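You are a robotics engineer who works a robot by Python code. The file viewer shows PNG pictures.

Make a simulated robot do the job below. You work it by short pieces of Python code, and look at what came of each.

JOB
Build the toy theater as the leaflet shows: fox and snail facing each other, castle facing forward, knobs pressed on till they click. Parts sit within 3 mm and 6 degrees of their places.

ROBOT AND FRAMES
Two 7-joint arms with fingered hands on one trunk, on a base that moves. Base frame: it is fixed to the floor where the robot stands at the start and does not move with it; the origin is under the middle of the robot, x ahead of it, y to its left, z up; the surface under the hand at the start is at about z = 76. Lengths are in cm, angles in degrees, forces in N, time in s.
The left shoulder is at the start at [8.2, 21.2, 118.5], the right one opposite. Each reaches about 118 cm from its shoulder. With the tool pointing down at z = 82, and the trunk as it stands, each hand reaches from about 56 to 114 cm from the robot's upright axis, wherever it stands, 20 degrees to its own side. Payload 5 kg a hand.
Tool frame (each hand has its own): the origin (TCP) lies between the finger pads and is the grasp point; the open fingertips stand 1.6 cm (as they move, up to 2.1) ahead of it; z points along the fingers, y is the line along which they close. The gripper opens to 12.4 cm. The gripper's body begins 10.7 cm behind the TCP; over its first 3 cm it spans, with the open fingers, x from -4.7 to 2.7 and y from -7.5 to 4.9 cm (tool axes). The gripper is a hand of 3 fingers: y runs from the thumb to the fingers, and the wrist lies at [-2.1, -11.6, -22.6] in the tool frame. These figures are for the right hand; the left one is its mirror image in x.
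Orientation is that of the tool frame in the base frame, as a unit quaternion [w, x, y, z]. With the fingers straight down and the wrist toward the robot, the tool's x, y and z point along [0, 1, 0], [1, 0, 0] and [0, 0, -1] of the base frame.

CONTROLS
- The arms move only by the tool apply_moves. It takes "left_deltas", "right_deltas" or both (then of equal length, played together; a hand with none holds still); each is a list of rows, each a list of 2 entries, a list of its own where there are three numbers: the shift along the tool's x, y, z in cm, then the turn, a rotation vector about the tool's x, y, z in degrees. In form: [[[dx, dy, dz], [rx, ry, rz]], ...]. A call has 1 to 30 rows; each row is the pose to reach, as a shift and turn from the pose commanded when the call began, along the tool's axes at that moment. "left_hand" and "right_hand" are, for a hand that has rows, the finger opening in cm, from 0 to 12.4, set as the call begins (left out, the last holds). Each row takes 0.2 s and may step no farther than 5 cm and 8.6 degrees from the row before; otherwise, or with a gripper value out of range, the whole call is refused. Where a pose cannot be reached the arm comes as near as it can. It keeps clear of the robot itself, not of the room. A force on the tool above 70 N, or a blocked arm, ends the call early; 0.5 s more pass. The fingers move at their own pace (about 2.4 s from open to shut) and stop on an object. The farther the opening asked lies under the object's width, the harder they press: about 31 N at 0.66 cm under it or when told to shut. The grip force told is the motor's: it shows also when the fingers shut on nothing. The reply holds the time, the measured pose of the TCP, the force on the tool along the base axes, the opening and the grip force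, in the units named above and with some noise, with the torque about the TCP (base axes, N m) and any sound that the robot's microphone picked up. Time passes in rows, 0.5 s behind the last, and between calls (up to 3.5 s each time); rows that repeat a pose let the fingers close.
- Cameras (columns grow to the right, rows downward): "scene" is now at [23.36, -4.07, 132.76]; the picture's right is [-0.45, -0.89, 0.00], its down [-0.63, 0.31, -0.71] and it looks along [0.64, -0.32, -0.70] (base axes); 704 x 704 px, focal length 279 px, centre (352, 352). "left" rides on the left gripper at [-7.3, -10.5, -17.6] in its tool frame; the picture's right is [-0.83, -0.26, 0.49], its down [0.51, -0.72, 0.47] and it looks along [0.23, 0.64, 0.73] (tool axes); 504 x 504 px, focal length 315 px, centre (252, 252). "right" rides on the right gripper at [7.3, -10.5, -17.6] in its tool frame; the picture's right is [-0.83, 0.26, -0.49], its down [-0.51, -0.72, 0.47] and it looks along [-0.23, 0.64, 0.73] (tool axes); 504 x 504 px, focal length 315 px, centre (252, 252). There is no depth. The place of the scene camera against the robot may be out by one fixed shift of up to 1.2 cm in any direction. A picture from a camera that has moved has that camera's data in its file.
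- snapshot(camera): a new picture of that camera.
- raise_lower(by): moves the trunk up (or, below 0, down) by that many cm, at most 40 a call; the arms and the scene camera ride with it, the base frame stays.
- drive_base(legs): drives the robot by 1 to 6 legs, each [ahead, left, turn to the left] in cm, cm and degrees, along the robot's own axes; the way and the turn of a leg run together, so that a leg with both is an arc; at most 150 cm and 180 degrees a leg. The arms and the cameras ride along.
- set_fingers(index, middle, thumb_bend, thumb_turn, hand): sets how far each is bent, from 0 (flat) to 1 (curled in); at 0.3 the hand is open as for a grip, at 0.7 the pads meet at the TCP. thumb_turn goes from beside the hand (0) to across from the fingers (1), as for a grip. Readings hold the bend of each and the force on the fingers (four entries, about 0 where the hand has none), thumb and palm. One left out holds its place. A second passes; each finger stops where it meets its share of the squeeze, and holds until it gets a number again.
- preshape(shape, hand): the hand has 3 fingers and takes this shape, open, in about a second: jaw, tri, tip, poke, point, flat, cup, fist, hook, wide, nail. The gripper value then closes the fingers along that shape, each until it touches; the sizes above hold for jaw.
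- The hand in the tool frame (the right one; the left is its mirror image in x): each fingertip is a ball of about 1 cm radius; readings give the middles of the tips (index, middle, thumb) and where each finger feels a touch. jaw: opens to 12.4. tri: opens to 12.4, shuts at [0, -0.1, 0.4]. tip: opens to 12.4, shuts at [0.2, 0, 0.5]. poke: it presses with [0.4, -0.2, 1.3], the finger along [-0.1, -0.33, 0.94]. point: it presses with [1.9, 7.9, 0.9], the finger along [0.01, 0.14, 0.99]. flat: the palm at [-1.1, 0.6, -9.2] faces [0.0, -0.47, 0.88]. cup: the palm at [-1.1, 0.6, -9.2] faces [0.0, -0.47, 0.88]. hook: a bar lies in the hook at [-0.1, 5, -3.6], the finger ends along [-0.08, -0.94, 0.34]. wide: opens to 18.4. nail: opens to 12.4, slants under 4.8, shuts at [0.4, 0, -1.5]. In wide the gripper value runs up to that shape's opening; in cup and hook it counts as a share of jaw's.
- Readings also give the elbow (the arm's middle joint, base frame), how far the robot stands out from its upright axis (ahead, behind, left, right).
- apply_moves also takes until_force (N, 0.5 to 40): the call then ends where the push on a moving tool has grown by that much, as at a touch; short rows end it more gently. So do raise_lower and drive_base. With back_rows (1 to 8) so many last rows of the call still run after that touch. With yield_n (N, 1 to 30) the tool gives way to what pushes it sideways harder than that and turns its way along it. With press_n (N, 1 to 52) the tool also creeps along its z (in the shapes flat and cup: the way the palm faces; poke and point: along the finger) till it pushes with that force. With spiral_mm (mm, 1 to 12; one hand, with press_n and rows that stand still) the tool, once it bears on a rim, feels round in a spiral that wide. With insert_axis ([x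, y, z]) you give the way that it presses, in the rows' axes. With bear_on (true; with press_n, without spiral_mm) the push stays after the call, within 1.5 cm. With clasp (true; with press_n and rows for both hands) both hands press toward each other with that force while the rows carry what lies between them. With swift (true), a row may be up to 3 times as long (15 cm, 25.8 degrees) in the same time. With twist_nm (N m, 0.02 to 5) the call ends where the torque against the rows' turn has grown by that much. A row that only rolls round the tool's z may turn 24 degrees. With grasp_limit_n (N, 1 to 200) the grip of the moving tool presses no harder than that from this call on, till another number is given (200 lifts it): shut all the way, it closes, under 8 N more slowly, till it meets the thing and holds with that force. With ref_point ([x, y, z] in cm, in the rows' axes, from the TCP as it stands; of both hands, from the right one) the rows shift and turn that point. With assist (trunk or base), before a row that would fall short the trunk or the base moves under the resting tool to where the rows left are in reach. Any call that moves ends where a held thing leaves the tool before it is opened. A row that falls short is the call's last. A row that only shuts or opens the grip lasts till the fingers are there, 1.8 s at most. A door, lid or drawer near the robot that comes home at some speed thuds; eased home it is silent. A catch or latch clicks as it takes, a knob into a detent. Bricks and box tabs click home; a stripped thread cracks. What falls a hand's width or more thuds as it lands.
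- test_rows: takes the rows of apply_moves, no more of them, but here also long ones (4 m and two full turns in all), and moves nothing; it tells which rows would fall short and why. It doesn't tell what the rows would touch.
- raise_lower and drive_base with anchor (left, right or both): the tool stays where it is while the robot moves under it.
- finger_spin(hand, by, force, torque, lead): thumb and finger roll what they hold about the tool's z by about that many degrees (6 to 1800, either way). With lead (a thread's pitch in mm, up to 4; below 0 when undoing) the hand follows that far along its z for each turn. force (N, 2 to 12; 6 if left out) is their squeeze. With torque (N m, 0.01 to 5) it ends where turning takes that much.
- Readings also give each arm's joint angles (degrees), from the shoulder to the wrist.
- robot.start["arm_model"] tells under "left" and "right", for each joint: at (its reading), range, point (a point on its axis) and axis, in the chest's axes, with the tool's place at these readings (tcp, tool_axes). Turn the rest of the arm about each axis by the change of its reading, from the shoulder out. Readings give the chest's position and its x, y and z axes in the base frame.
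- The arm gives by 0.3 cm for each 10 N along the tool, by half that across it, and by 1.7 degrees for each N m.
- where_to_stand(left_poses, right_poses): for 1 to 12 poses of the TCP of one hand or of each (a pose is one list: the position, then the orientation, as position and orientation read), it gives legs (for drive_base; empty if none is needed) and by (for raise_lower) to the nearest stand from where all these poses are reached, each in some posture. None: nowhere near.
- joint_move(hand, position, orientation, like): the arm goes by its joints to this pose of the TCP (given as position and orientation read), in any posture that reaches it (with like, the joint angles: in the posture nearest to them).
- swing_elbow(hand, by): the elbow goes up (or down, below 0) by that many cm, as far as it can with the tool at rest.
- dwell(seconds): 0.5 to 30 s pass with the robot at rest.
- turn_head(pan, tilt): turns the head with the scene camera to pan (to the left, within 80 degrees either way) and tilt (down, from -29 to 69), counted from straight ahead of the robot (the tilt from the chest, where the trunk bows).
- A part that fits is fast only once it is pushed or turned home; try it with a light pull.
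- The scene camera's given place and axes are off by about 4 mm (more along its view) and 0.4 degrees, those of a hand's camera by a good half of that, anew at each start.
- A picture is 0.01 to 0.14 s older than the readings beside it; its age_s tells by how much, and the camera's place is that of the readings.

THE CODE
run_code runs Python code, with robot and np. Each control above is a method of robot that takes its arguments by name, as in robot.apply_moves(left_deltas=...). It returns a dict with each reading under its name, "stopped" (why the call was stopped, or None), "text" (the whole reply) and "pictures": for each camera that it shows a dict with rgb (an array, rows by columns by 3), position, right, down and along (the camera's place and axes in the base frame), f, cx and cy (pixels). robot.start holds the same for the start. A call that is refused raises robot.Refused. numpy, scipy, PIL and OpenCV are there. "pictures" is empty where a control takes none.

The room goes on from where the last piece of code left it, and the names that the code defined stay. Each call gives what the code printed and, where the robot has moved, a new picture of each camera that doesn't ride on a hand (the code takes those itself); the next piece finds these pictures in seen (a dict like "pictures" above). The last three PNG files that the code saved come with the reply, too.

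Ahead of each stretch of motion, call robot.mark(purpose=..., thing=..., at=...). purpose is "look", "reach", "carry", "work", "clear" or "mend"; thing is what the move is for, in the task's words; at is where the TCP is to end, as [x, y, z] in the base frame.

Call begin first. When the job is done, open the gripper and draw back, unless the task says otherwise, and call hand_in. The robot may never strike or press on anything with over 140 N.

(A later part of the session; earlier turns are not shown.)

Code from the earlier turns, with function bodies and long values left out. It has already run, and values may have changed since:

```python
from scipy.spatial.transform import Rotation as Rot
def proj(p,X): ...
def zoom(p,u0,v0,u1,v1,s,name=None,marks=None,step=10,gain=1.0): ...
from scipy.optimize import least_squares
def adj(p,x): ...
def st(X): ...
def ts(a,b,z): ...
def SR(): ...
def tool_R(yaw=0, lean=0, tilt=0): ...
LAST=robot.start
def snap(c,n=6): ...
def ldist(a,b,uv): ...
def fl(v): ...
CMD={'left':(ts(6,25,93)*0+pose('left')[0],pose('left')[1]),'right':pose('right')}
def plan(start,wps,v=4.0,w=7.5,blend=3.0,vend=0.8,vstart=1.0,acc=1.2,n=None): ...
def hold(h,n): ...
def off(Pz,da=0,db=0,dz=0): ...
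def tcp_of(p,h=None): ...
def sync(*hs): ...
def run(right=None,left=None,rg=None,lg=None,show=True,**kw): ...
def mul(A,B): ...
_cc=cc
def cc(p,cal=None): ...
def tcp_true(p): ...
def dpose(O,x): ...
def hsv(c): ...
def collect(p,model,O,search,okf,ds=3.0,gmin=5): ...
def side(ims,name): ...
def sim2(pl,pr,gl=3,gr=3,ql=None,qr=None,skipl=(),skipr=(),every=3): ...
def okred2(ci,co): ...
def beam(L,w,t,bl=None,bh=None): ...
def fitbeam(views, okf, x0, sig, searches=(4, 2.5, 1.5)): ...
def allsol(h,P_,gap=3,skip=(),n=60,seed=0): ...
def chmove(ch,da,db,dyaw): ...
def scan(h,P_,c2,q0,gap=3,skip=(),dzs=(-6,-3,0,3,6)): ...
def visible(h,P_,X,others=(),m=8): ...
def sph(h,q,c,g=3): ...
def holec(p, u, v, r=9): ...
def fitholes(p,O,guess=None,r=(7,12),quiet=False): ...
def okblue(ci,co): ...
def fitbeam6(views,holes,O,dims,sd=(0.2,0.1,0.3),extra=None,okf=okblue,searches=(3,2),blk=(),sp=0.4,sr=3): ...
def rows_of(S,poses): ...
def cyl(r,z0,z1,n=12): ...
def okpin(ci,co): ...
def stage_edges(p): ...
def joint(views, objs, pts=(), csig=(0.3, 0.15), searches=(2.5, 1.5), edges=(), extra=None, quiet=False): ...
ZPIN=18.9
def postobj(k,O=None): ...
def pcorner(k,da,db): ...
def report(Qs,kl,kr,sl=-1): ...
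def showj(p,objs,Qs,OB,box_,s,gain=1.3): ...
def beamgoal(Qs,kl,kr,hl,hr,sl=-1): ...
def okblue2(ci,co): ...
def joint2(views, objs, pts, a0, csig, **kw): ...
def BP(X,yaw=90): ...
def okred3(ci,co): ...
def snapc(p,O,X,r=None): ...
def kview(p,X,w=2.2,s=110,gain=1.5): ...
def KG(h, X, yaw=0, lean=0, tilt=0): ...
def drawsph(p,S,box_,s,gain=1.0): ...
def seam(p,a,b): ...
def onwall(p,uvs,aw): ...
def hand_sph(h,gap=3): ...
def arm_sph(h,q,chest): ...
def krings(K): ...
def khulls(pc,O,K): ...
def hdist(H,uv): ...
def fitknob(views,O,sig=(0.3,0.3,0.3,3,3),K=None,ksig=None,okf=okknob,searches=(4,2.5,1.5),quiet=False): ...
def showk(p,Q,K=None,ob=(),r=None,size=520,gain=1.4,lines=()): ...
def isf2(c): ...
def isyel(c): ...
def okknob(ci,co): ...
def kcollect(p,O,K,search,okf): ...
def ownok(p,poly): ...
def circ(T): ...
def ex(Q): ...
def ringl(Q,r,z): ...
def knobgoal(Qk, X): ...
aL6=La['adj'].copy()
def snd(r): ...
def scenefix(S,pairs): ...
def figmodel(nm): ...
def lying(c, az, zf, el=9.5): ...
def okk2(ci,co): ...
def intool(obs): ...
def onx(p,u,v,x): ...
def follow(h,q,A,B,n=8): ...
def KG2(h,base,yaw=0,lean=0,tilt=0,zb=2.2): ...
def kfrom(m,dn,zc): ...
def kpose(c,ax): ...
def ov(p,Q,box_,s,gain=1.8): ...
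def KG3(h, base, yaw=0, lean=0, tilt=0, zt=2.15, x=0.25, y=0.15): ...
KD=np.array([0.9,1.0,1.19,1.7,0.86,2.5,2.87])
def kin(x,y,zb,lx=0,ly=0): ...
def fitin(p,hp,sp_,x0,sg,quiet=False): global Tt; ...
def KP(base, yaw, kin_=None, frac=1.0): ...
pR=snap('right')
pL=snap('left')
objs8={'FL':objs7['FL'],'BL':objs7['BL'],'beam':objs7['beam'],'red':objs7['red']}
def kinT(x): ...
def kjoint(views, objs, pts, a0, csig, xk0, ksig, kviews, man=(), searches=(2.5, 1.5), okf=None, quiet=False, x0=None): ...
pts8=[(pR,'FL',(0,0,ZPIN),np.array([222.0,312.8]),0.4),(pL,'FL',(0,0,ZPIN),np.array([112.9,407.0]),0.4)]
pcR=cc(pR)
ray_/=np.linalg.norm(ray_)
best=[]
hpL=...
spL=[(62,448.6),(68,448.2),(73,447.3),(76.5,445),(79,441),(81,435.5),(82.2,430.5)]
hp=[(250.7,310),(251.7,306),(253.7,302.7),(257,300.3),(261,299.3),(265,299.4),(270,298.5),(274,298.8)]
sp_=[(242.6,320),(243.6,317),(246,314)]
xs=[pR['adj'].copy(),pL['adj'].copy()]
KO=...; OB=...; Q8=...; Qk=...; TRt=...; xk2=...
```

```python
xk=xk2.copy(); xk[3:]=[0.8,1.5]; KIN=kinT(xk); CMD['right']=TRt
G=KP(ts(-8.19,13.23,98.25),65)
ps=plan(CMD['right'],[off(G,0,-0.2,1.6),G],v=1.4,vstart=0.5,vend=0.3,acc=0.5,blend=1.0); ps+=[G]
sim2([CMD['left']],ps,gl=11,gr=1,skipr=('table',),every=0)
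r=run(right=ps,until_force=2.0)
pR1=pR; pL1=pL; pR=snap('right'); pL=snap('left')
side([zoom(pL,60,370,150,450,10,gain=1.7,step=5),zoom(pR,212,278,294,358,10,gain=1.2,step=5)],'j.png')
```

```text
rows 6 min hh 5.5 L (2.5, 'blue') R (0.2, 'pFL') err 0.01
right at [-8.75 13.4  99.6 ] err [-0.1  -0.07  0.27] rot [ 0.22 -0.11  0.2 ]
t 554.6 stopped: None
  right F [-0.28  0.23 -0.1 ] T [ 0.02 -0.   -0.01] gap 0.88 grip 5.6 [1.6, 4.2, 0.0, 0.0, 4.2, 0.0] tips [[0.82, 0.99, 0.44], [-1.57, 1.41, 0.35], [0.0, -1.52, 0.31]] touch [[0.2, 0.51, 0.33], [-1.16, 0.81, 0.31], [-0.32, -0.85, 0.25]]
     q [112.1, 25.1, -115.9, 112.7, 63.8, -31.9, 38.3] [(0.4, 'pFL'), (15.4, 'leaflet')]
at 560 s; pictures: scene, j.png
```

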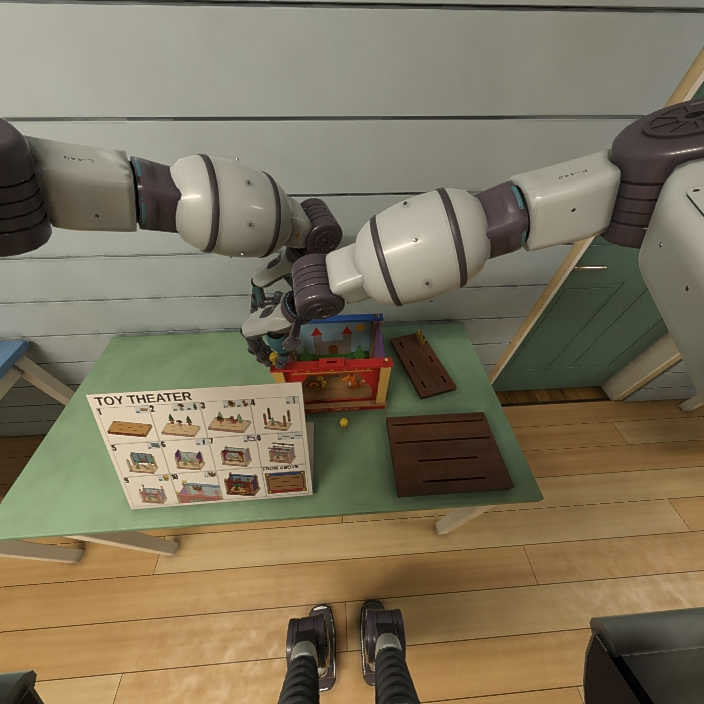

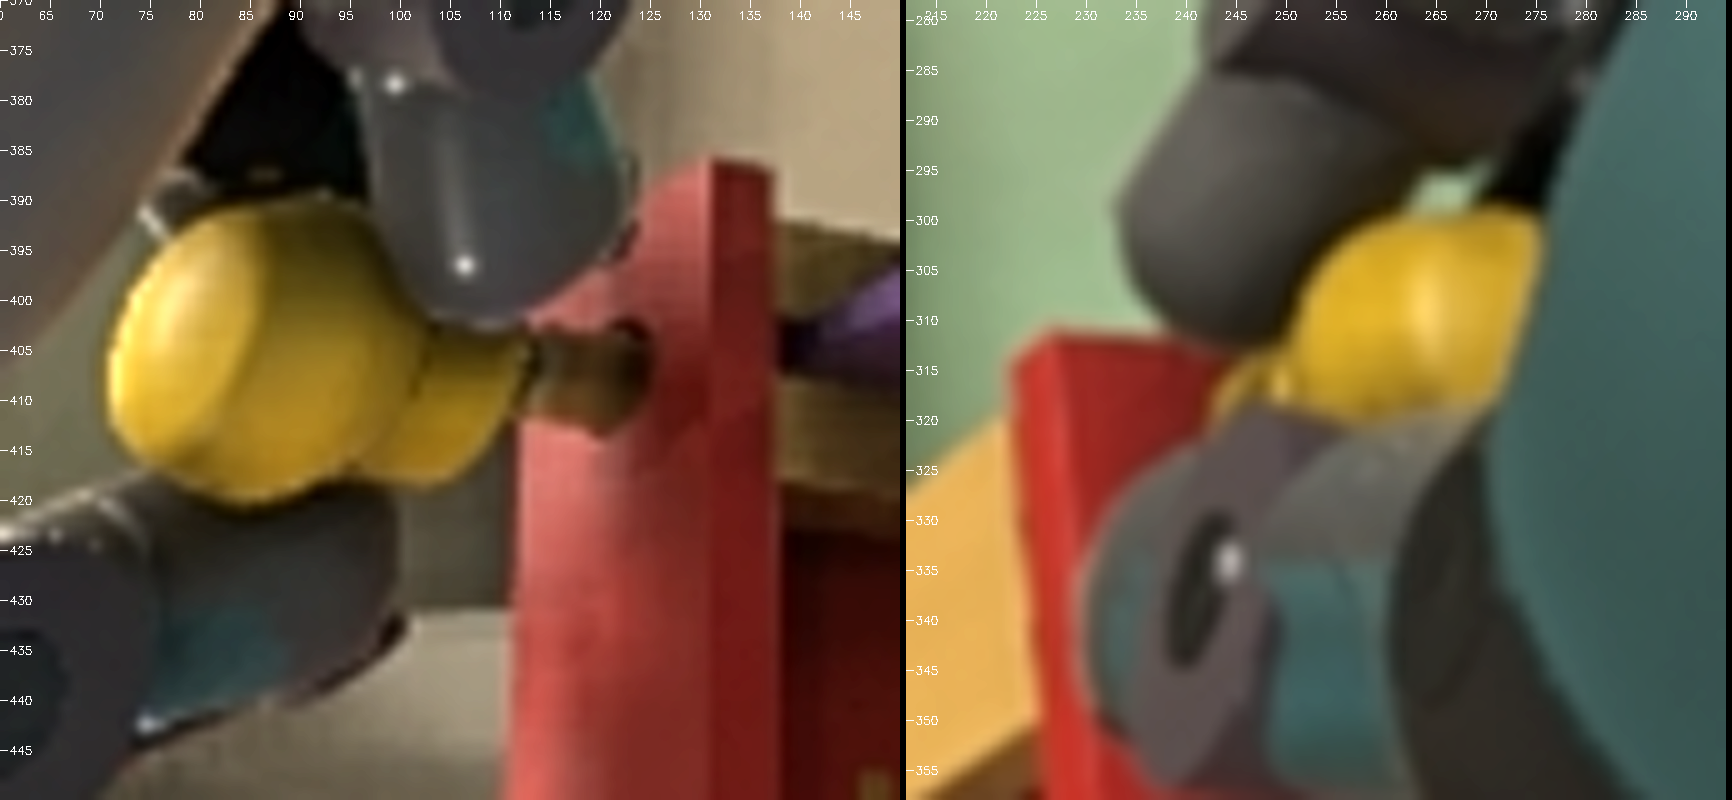

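```python
def okk3(ci,co):
    ho,so_,vo=hsv(co); return isyel(ci) and not (20<ho<62 and so_>0.55 and vo>0.12)
aR8=pR1['adj'].copy(); aL8=pL1['adj'].copy()
Q9,OB,Qk,KO,xk2,TRt=kjoint([pR,pL],objs8,[],[aR8,aL8],[(0.15,0.1),(0.05,0.05)],xk2,[0.04,0.04,0.08,3,3],[pL],man=[(pR,1,hp),(pR,0,sp_)],searches=(3,2,1.2),okf=okk3)
print('pin',st(Q9['FL'][0]+Q9['FL'][1]@[0,0,ZPIN]))
side([showk(pL,Qk,ob=KO,size=700),showk(pR,Qk,ob=KO,size=700)],'z.png')
side([showj(pR,objs8,Q9,OB,np.array((170,280,350,460)),5),showj(pL,objs8,Q9,OB,np.array((100,300,304,504)),4)],'j.png')
```

```text
edges [('r', 'FL', 19), ('r', 'BL', 1), ('r', 'beam', 22), ('r', 'red', 97), ('l', 'FL', 2), ('l', 'BL', 20), ('l', 'beam', 26), ('l', 'red', 26)] knob [('r', 0, 3), ('r', 1, 8), ('l', 0, 12), ('l', 1, 24)]
right adj [ 0.12 -0.05 -0.22] [ 0.09 -0.07  0.08]
left adj [-0.01  0.11 -0.02] [-0.   -0.    0.13]
in hand [-0.53 -0.04  1.08  1.3   2.26] sd [0.02 0.03 0.04 1.01 0.81] 
knob base [-8.16 13.14 98.32] lean [-0.3  0.6] TCP [-8.63 13.38 99.4 ]
pin [-8.18 13.22 97.58]
at 560 s; pictures: z.png, j.png
```

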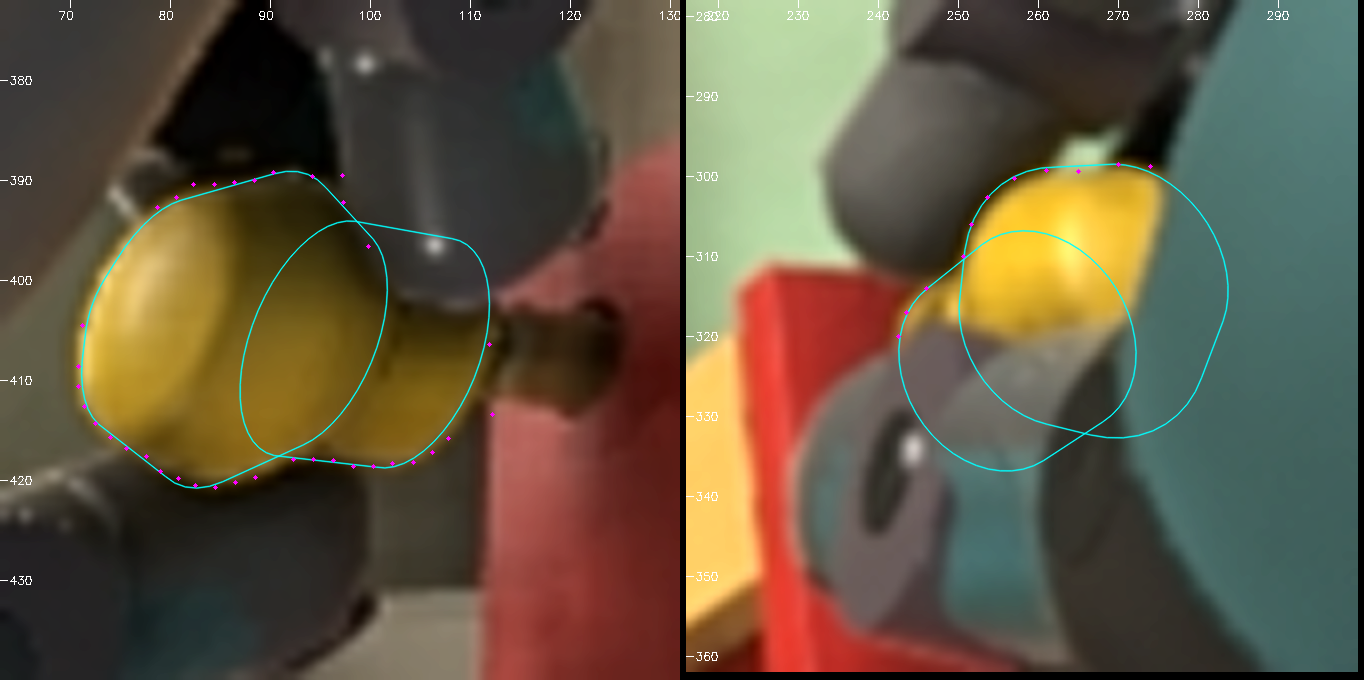

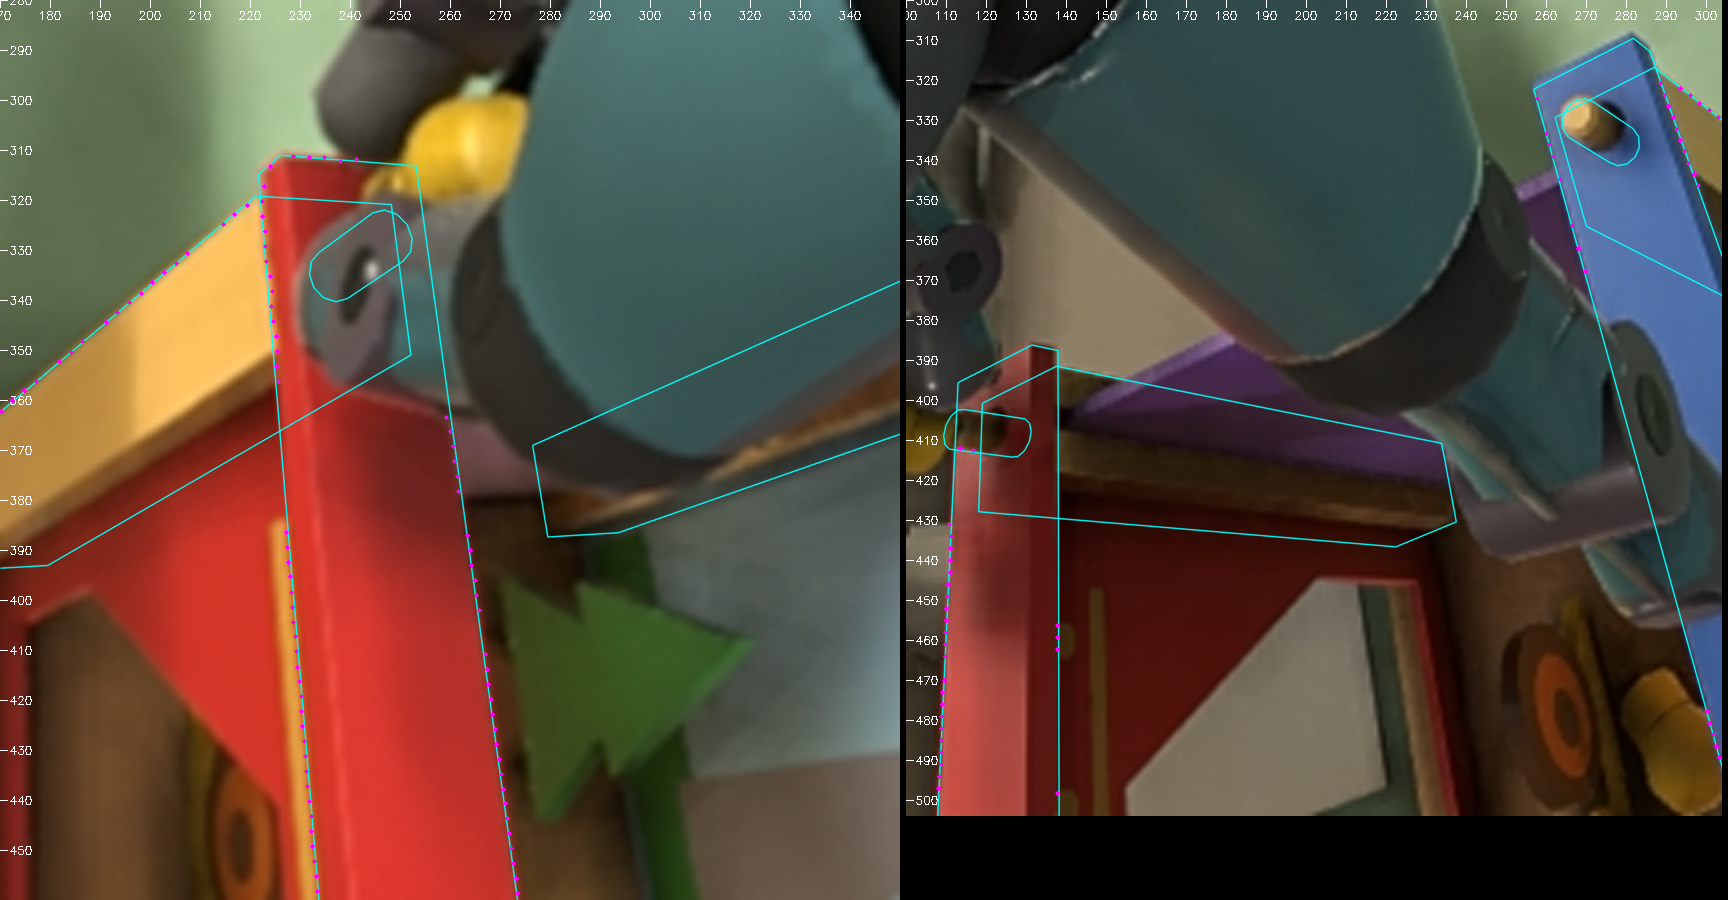

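```python
sync('right'); P0=CMD['right']; z0=st(P0[0])[2]; Kprev=Qk; Pprev=P0
ps=[off(P0,-0.02,0.08,-d) for d in (0.25,0.5,0.7,0.85,1.0,1.15,1.3,1.45,1.6,1.7)]
robot.mark(purpose='work',thing='yellow knob',at=fl(ps[-1][0]))
r=run(right=ps,until_force=2.0)
print('moved',st(CMD['right'][0])-st(P0[0]))
pR=snap('right'); pL=snap('left')
side([zoom(pL,60,370,150,450,10,gain=1.7,step=5),zoom(pR,212,278,294,358,10,gain=1.2,step=5)],'j.png')
```

```text
right at [-8.65 13.52 98.37] err [0.14 0.05 0.47] rot [-0.07 -0.09 -0.1 ]
t 564.5 stopped: stopped in row 9 (right hand): the force on the tool changed by as much as was asked; the commanded pose now lies on the row's line, as far along as the tool got
  * stopped in row 9 (right hand) the force on the tool changed by as much as was asked; the commanded pose now lies on the row's line, as far along as the tool got
  right F [0.29 0.08 0.3 ] T [-0.01  0.03  0.01] gap 0.88 grip 5.3 [1.6, 4.2, 0.0, 0.0, 4.8, 0.0] tips [[0.82, 0.99, 0.44], [-1.57, 1.41, 0.35], [0.0, -1.52, 0.31]] touch [[0.14, 0.51, 0.24], [-1.1, 0.78, 0.27], [-0.41, -0.92, 0.39]]
     q [110.6, 24.9, -115.8, 112.1, 62.1, -31.9, 38.7] [(-0.8, 'pFL'), (14.1, 'leaflet')]
moved [ 0.12  0.13 -1.23]
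at 569 s; pictures: scene, j.png
```

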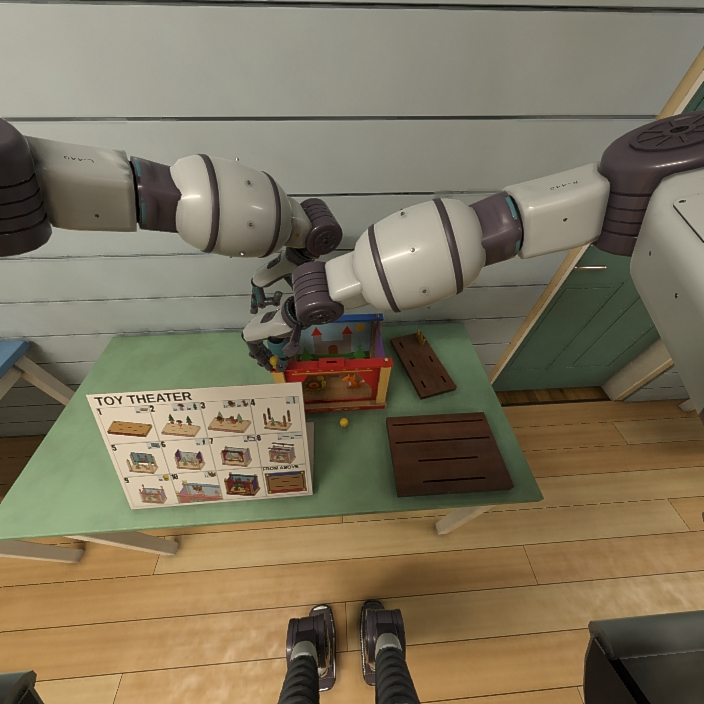

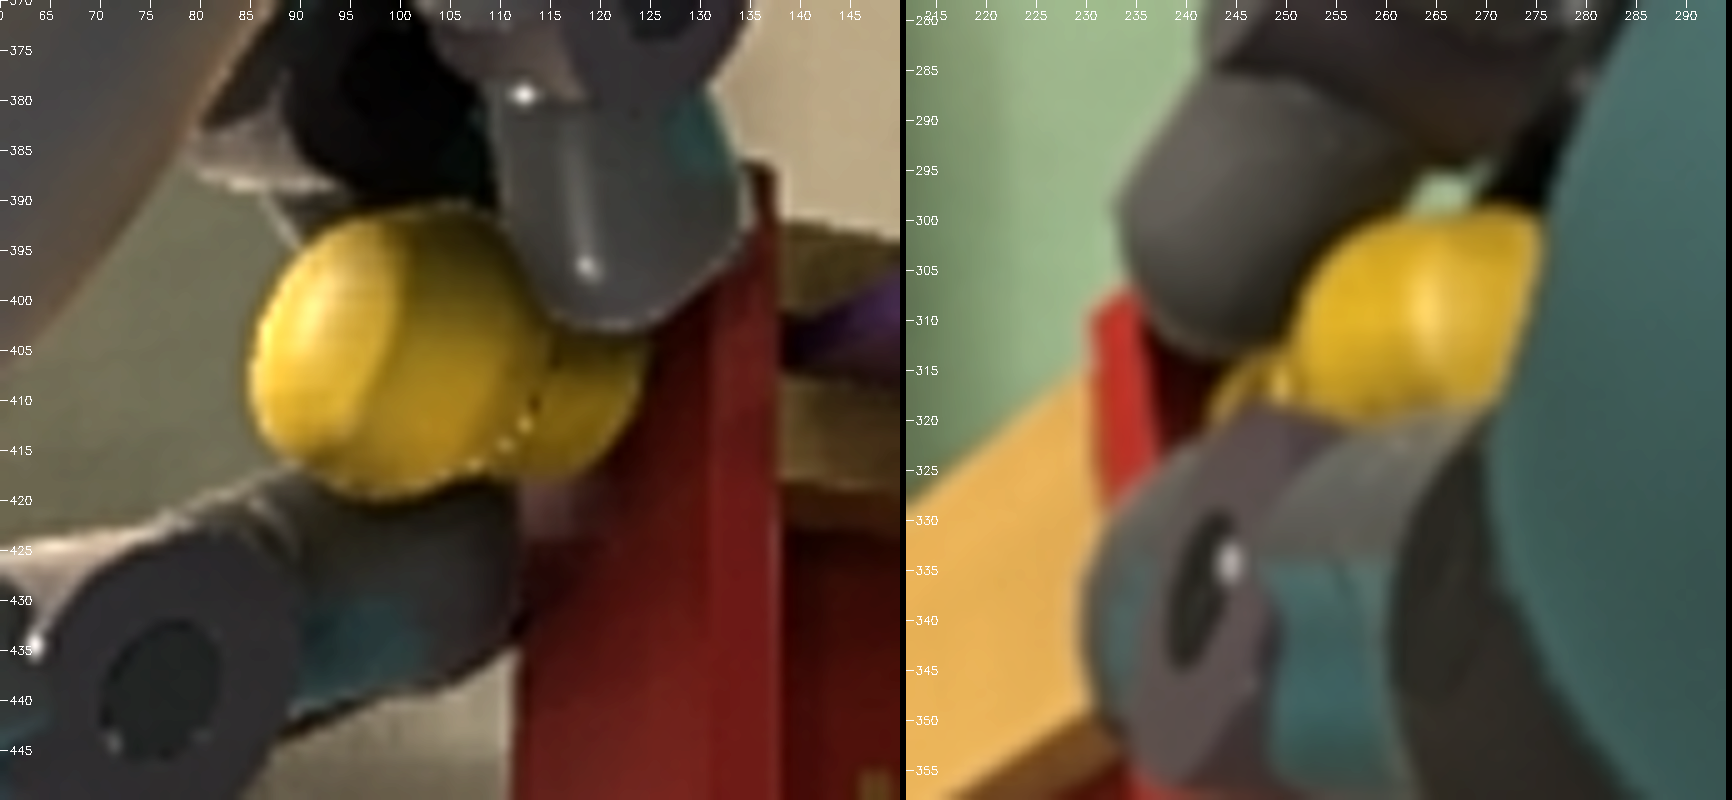

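```python
aR9=aR8.copy(); aR9=np.array(Q9 and aR8); 
Q9,OB,Qk,KO,xk3,TRt=kjoint([pR,pL],objs8,[],[aR8,aL8],[(0.15,0.1),(0.05,0.05)],xk2,[0.04,0.04,0.08,3,3],[pL],man=[(pR,1,hp),(pR,0,sp_)],searches=(3,2,1.2),okf=okk3)
print('pin',st(Q9['FL'][0]+Q9['FL'][1]@[0,0,ZPIN]))
side([showk(pL,Qk,ob=KO,size=700),showk(pR,Qk,ob=KO,size=700)],'z.png')
```

```text
edges [('r', 'FL', 21), ('r', 'beam', 26), ('r', 'red', 83), ('l', 'BL', 20), ('l', 'beam', 26), ('l', 'red', 17)] knob [('r', 0, 3), ('r', 1, 8), ('l', 0, 15), ('l', 1, 26)]
right adj [ 0.1   0.02 -0.35] [ 0.12 -0.04  0.1 ]
left adj [-0.02  0.16 -0.02] [0.01 0.01 0.1 ]
in hand [-0.51 -0.07  1.    2.11  1.37] sd [0.02 0.03 0.04 1.02 0.89] 
knob base [-8.1  13.32 97.03] lean [-1.5  0.2] TCP [-8.55 13.59 98.04]
pin [-8.19 13.19 97.58]
at 569 s; pictures: z.png
```

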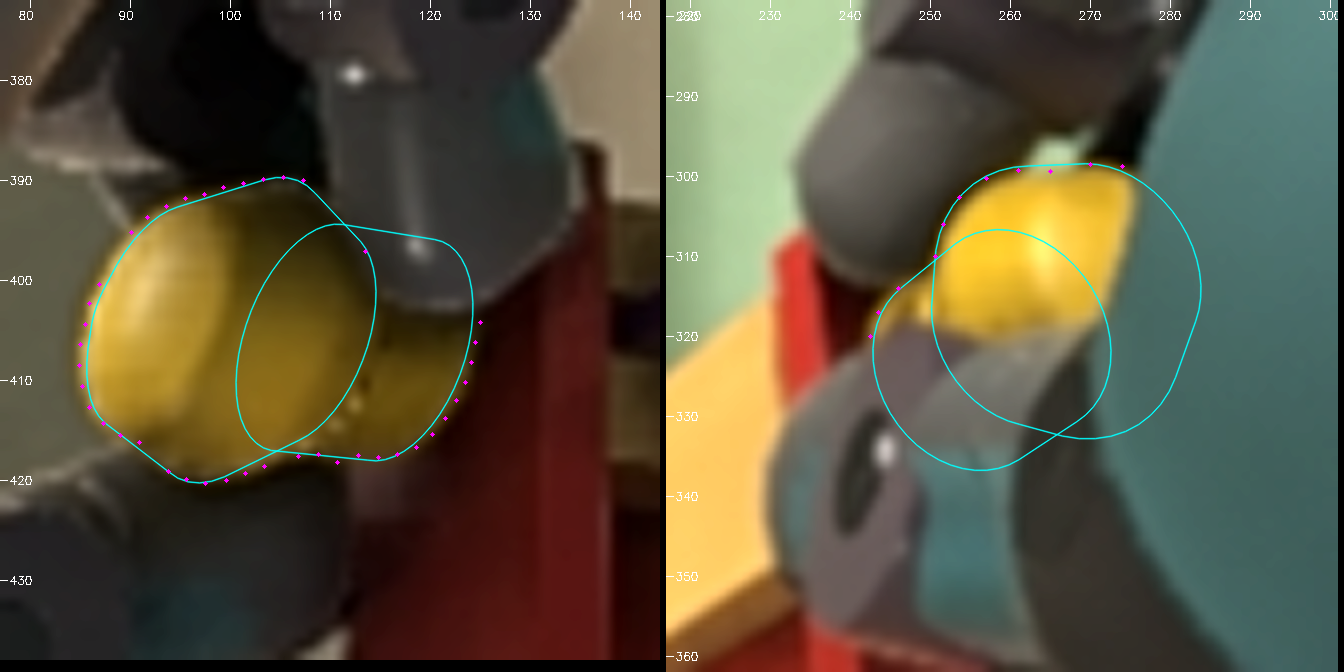

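```python
sync('right'); P0=CMD['right']
robot.mark(purpose='work',thing='yellow knob',at=fl(P0[0]))
r=run(right=hold('right',2)+[off(P0,dz=0.08),off(P0,dz=0.15),off(P0,dz=0.15)],rg=2.6)
pR=snap('right'); pL=snap('left')
side([zoom(pL,60,370,150,450,10,gain=1.7,step=5),zoom(pR,212,278,294,358,10,gain=1.2,step=5)],'j.png')
```

```text
right at [-8.76 13.47 98.58] err [-0.11 -0.05  0.06] rot [0.06 0.07 0.11]
t 574.0 stopped: None
  right F [-0.3   0.33  0.7 ] T [-0.02 -0.02 -0.01] gap 2.65 grip 0.1 [0.1, 0.0, 0.0, 0.1, 0.0, 0.0] tips [[0.85, 2.17, 0.59], [-1.6, 2.2, 0.46], [0.09, -2.53, 0.24]] touch None
     q [110.7, 25.0, -115.7, 112.2, 62.3, -32.0, 38.6] [(-0.2, 'pFL'), (14.3, 'leaflet')]
at 579 s; pictures: scene, j.png
```

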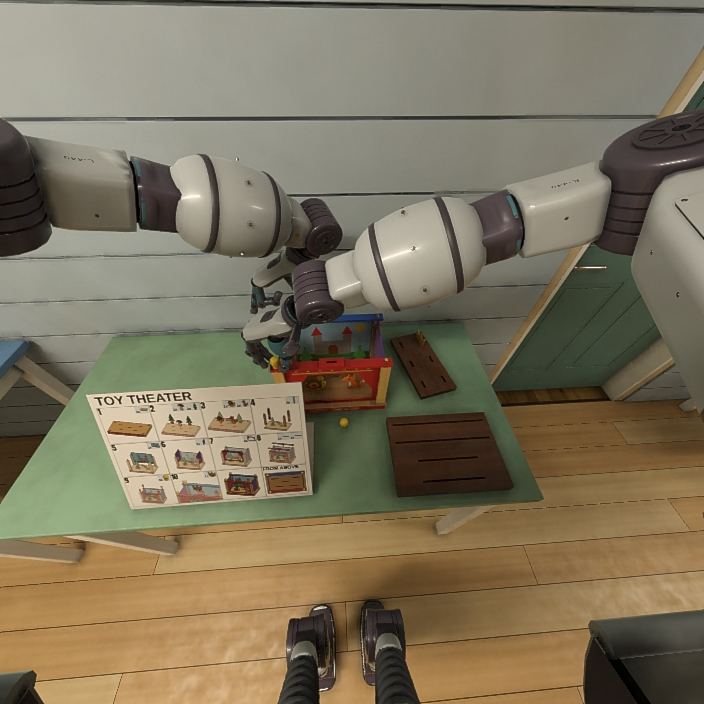

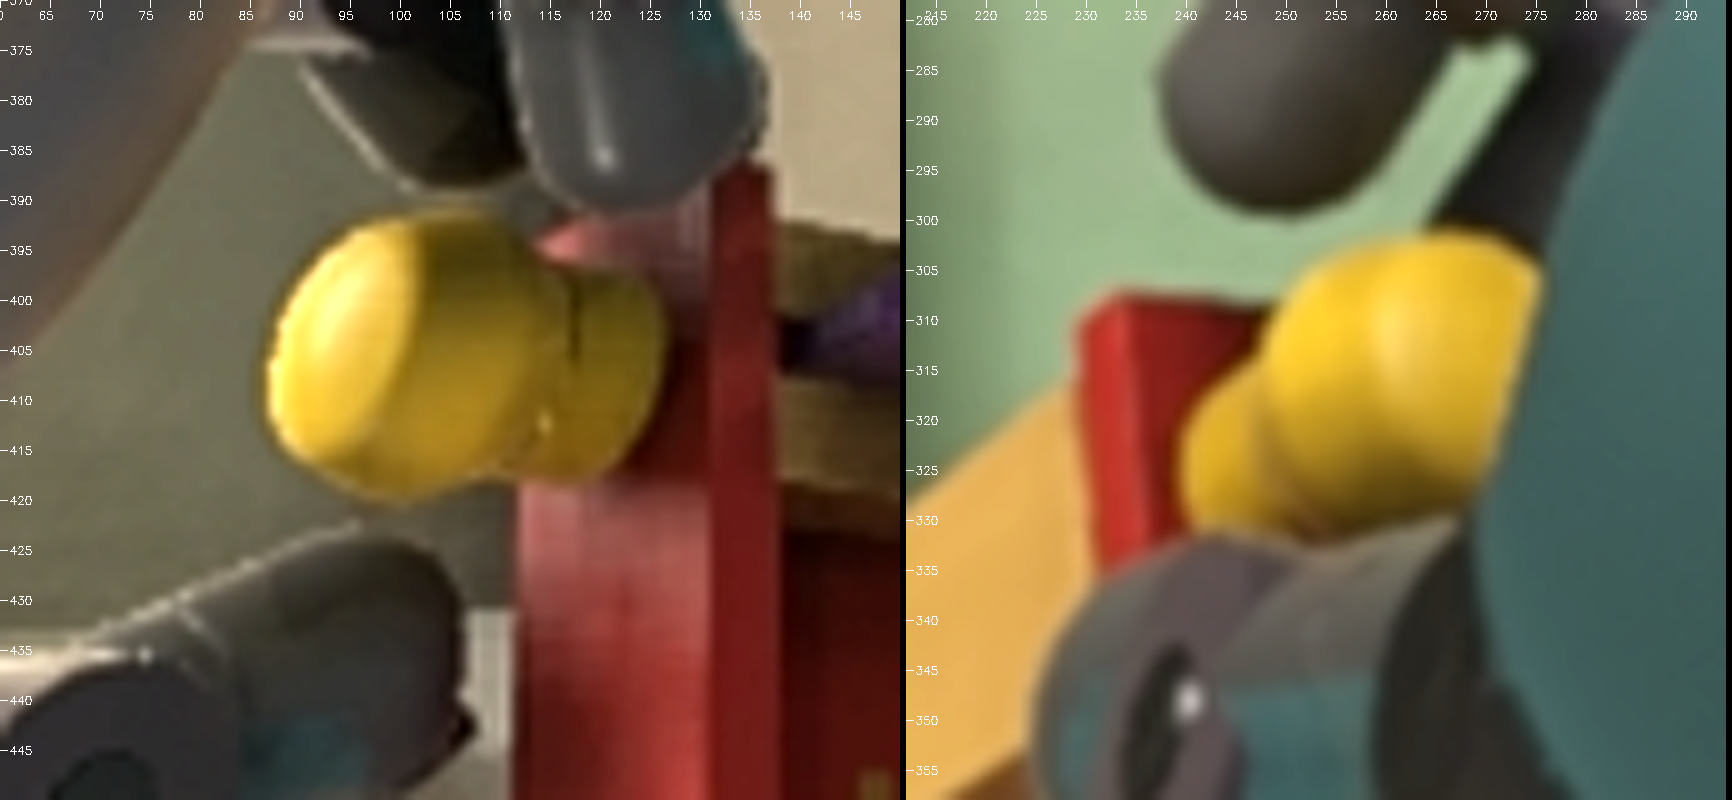

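```python
Q9,OB=joint2([pR,pL],objs8,[],[aR8,aL8],csig=(0.08,0.06),quiet=True)
Qk,_,ob=fitknob([pR,pL],(ts(-8.19,13.22,96.85),SR()),okf=okk3,searches=(3,2,1.2))
side([showk(pL,Qk,ob=ob,size=700),showk(pR,Qk,ob=ob,size=700)],'z.png')
Tt=tcp_true(pR); print('TCP',st(Tt[0]),'ridge in tool',(Qk[0]+[0,0,1.7]-Tt[0])@Tt[1])
```

```text
knob n [[11, 17], [22, 18]] rms 0.45 base [-8.13 13.27 96.81] ridge [-8.09 13.26 98.51] lean(a,b) [ 1.4 -0.6] sd [0.01 0.01 0.01 0.64 0.79] 
TCP [-8.56 13.53 98.24] ridge in tool [-0.49 -0.05 -0.28]
at 579 s; pictures: z.png
```

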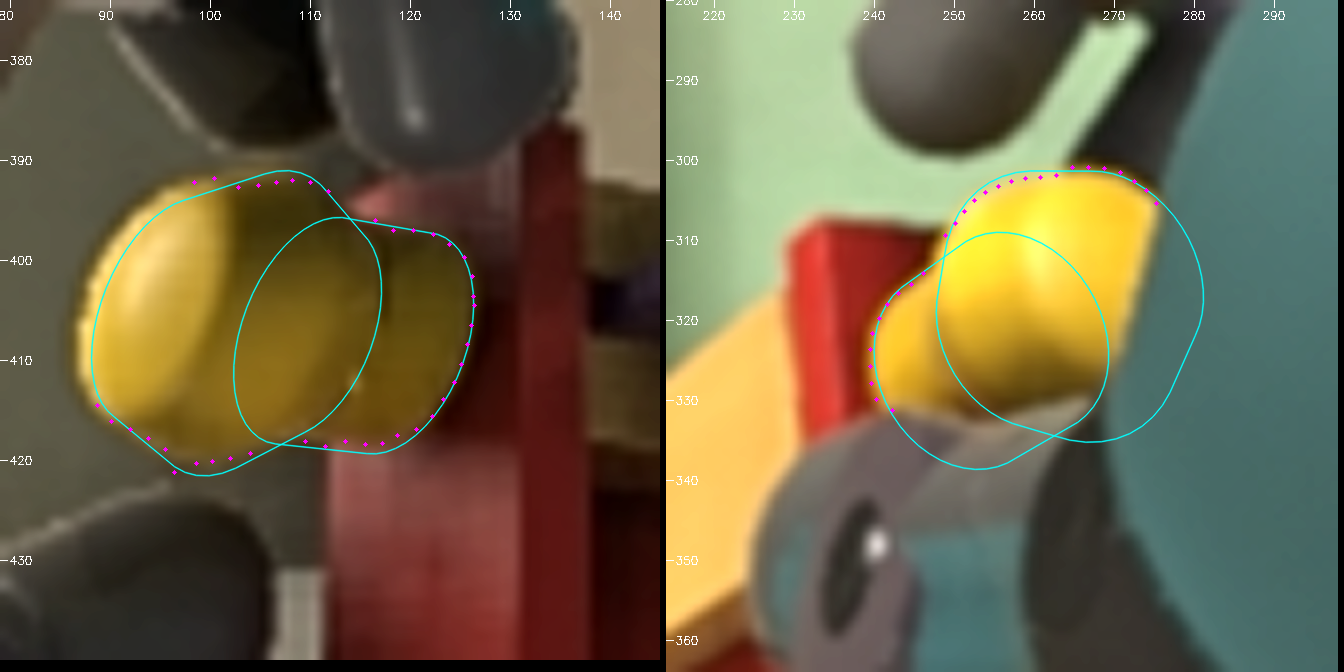

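```python
Qk2,Kx,ob=fitknob([pR,pL,pL1][:2],Qk,okf=okk3,searches=(2,1.5),ksig=[0.04,0.05,0.05,0.1,0.08,0.12,0.1])
CMD['right']=Tt
Rm=tool_R(65); axis=ts(-8.14,13.25,96.83)
PN1=(axis+[0,0,4.1]-Rm@np.array([-0.4,0.24,0]),Rm)
up=[off(Tt,dz=d) for d in (0.5,1.3,2.1)]+[PN1]
robot.mark(purpose='work',thing='yellow knob',at=fl(PN1[0]-[0,0,0.9]))
r=run(right=up,until_force=2.5,show=False); print(r['stopped'],st(CMD['right'][0]))
if not r['stopped']:
    r=run(right=hold('right',3),rg=0,grasp_limit_n=25)
pR=snap('right'); pL=snap('left')
side([zoom(pL,50,370,140,450,10,gain=1.7,step=5),zoom(pR,212,278,294,358,10,gain=1.2,step=5)],'j.png')
```

```text
knob n [[13, 17], [21, 27]] rms 0.35 base [-8.14 13.31 96.74] ridge [-8.13 13.29 98.44] lean(a,b) [ 0.4 -0.8] sd [0.02 0.01 0.02 0.54 0.86] [0.87 1.   1.1  1.59 0.87 2.64 2.87]
None [ -8.74  13.02 101.02]
right at [ -8.76  13.03 101.01] err [-0.02  0.01 -0.01] rot [-0.02 -0.    0.  ]
t 583.7 stopped: None
  right F [-0.07 -0.04  0.09] T [0.03 0.01 0.  ] gap 0.0 grip 25.2 [0.0, 0.0, 0.0, 0.0, 0.0, 0.0] tips [[0.52, 0.46, 0.55], [-1.47, 0.13, 0.34], [-0.14, -0.75, 0.15]] touch None
     q [113.9, 24.7, -115.4, 113.1, 66.9, -34.4, 36.9] [(2.0, 'pFL'), (17.1, 'leaflet')]
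at 589 s; pictures: scene, j.png
```

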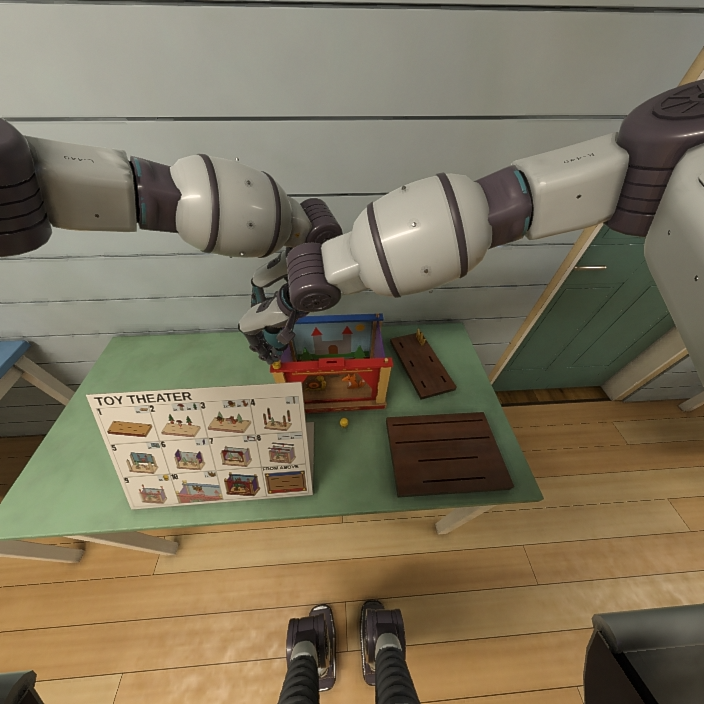

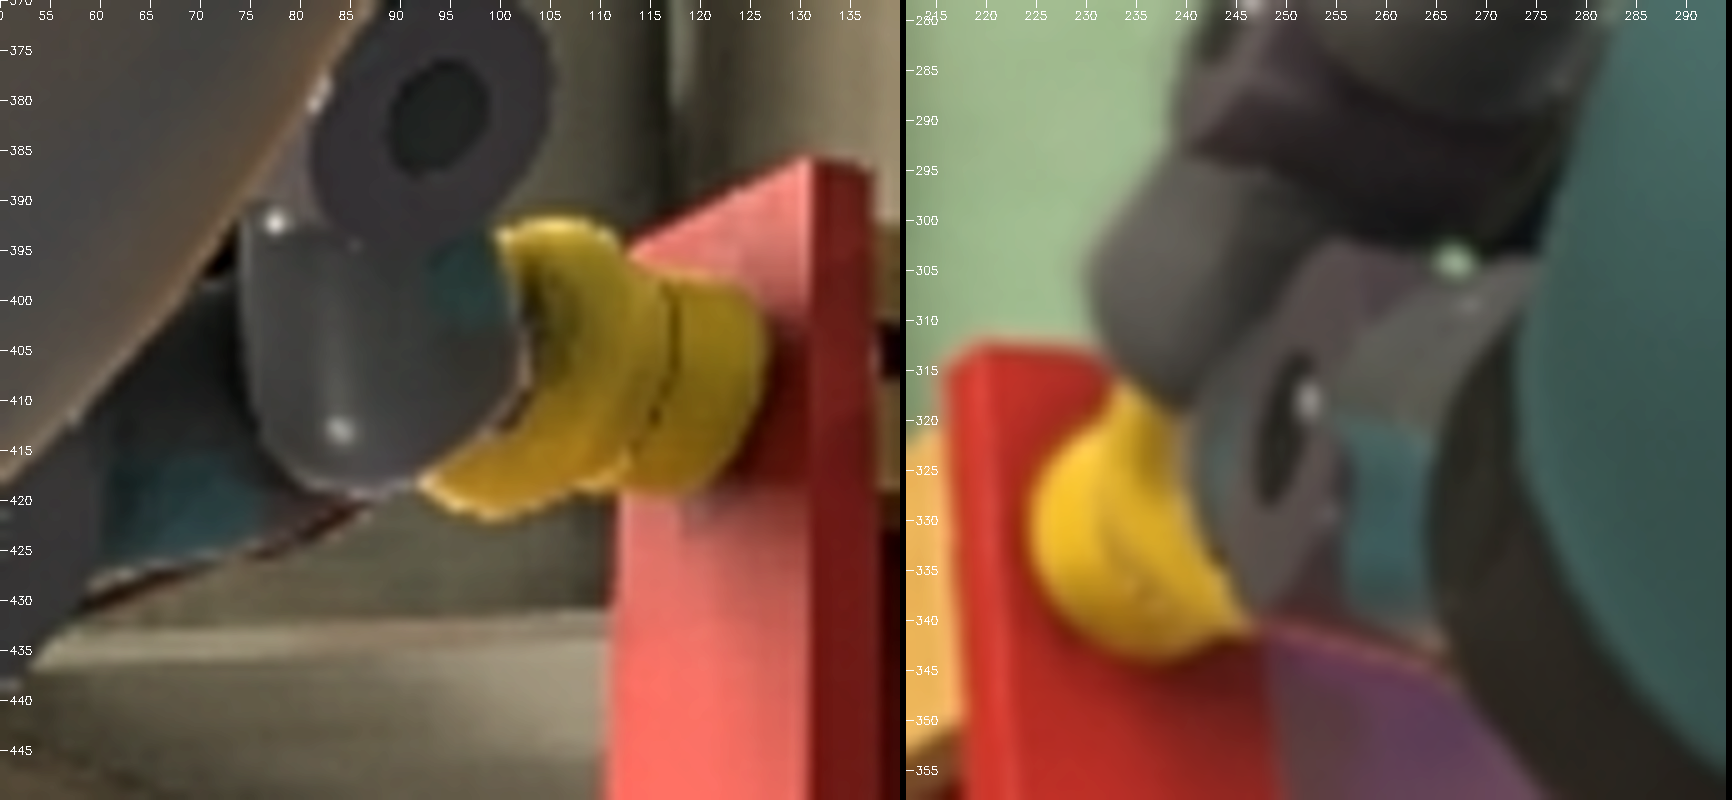

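```python
KD0=KD.copy(); KD=np.array([0.88,1.0,1.14,1.63,0.87,2.6,2.87])
Q9,OB=joint2([pR,pL],objs8,[],[aR8,aL8],csig=(0.08,0.06),quiet=True)
Qk,_,ob=fitknob([pR,pL],Qk,okf=okk3,searches=(2,1.2),sig=(0.2,0.2,0.05,2,2))
Tt=tcp_true(pR); top=(Qk[0]+Qk[1]@[0,0,2.87]-Tt[0])@Tt[1]; print('TCP',st(Tt[0]),'top in tool',top)
side([showk(pL,Qk,ob=ob,size=700),showk(pR,Qk,ob=ob,size=700)],'z.png')
```

```text
knob n [[18, 1], [21, 12]] rms 0.44 base [-8.19 13.15 96.7 ] ridge [-8.1  13.08 98.4 ] lean(a,b) [ 3.1 -2.2] sd [0.03 0.02 0.02 0.74 1.29] 
TCP [ -8.75  13.11 100.92] top in tool [-0.68  0.24  1.35]
at 589 s; pictures: z.png
```

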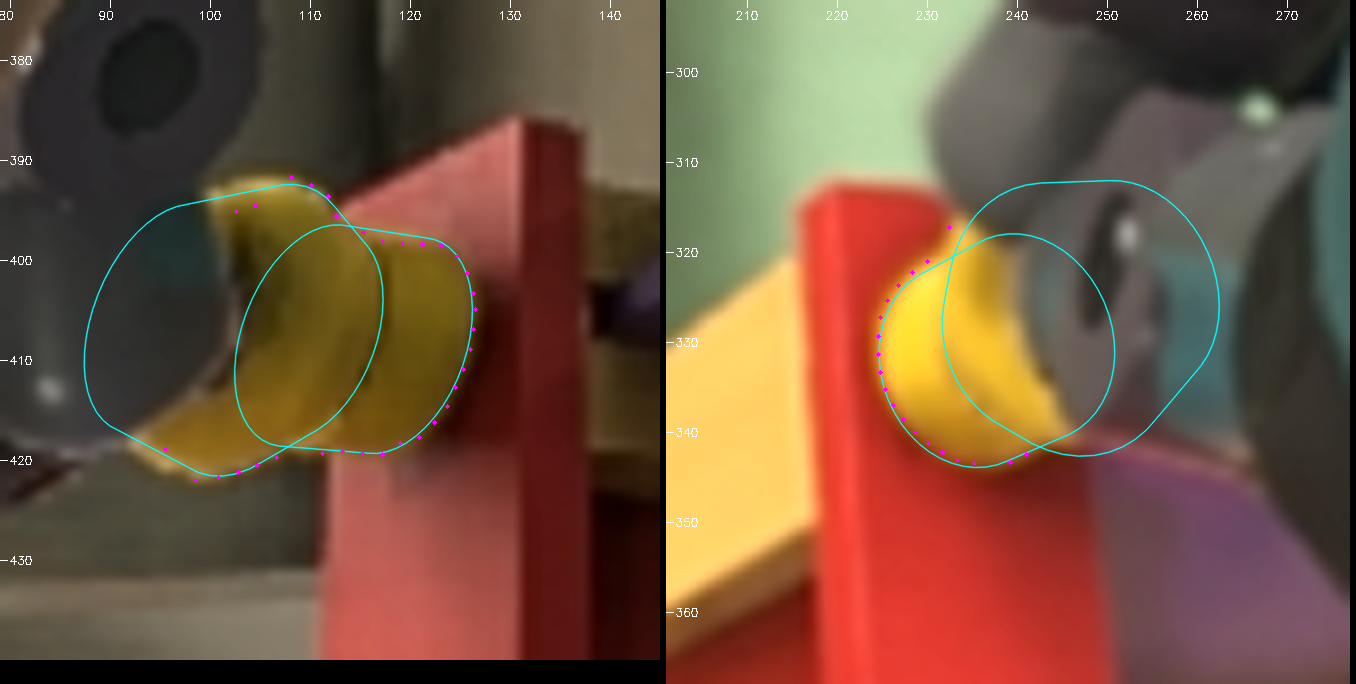

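```python
sync('right'); P0=CMD['right']; d0=P0[1]@np.array([0.02,0.1,0])
ps=[(P0[0]+d0-[0,0,d],P0[1]) for d in np.arange(0.15,2.0,0.15)]
robot.mark(purpose='work',thing='yellow knob',at=fl(P0[0]-[0,0,0.8]))
r=run(right=ps,until_force=18)
print('moved',st(CMD['right'][0])-st(P0[0]))
pR=snap('right'); pL=snap('left')
side([zoom(pL,50,370,140,450,10,gain=1.7,step=5),zoom(pR,212,278,294,358,10,gain=1.2,step=5)],'j.png')
```

```text
right at [ -8.61  13.31 100.96] err [0.11 0.17 1.9 ] rot [ 0.07 -0.09 -0.14]
t 593.5 stopped: stopped in row 9 (right hand): the force on the tool changed by as much as was asked; the commanded pose now lies on the row's line, as far along as the tool got
  * heard snap
  * stopped in row 9 (right hand) the force on the tool changed by as much as was asked; the commanded pose now lies on the row's line, as far along as the tool got
  right F [-0.24 -0.59  3.6 ] T [-0.04 -0.    0.  ] gap 0.0 grip 25.1 [0.0, 0.1, 0.0, 0.1, 0.1, 0.0] tips [[0.9, 0.45, 0.36], [-1.56, 0.19, 0.2], [-0.23, -0.26, 0.11]] touch None
     q [113.4, 24.4, -115.1, 112.7, 66.6, -34.7, 36.9] [(1.7, 'pFL'), (16.8, 'leaflet')]
moved [ 0.13  0.27 -0.05]
at 599 s; pictures: scene, j.png
```

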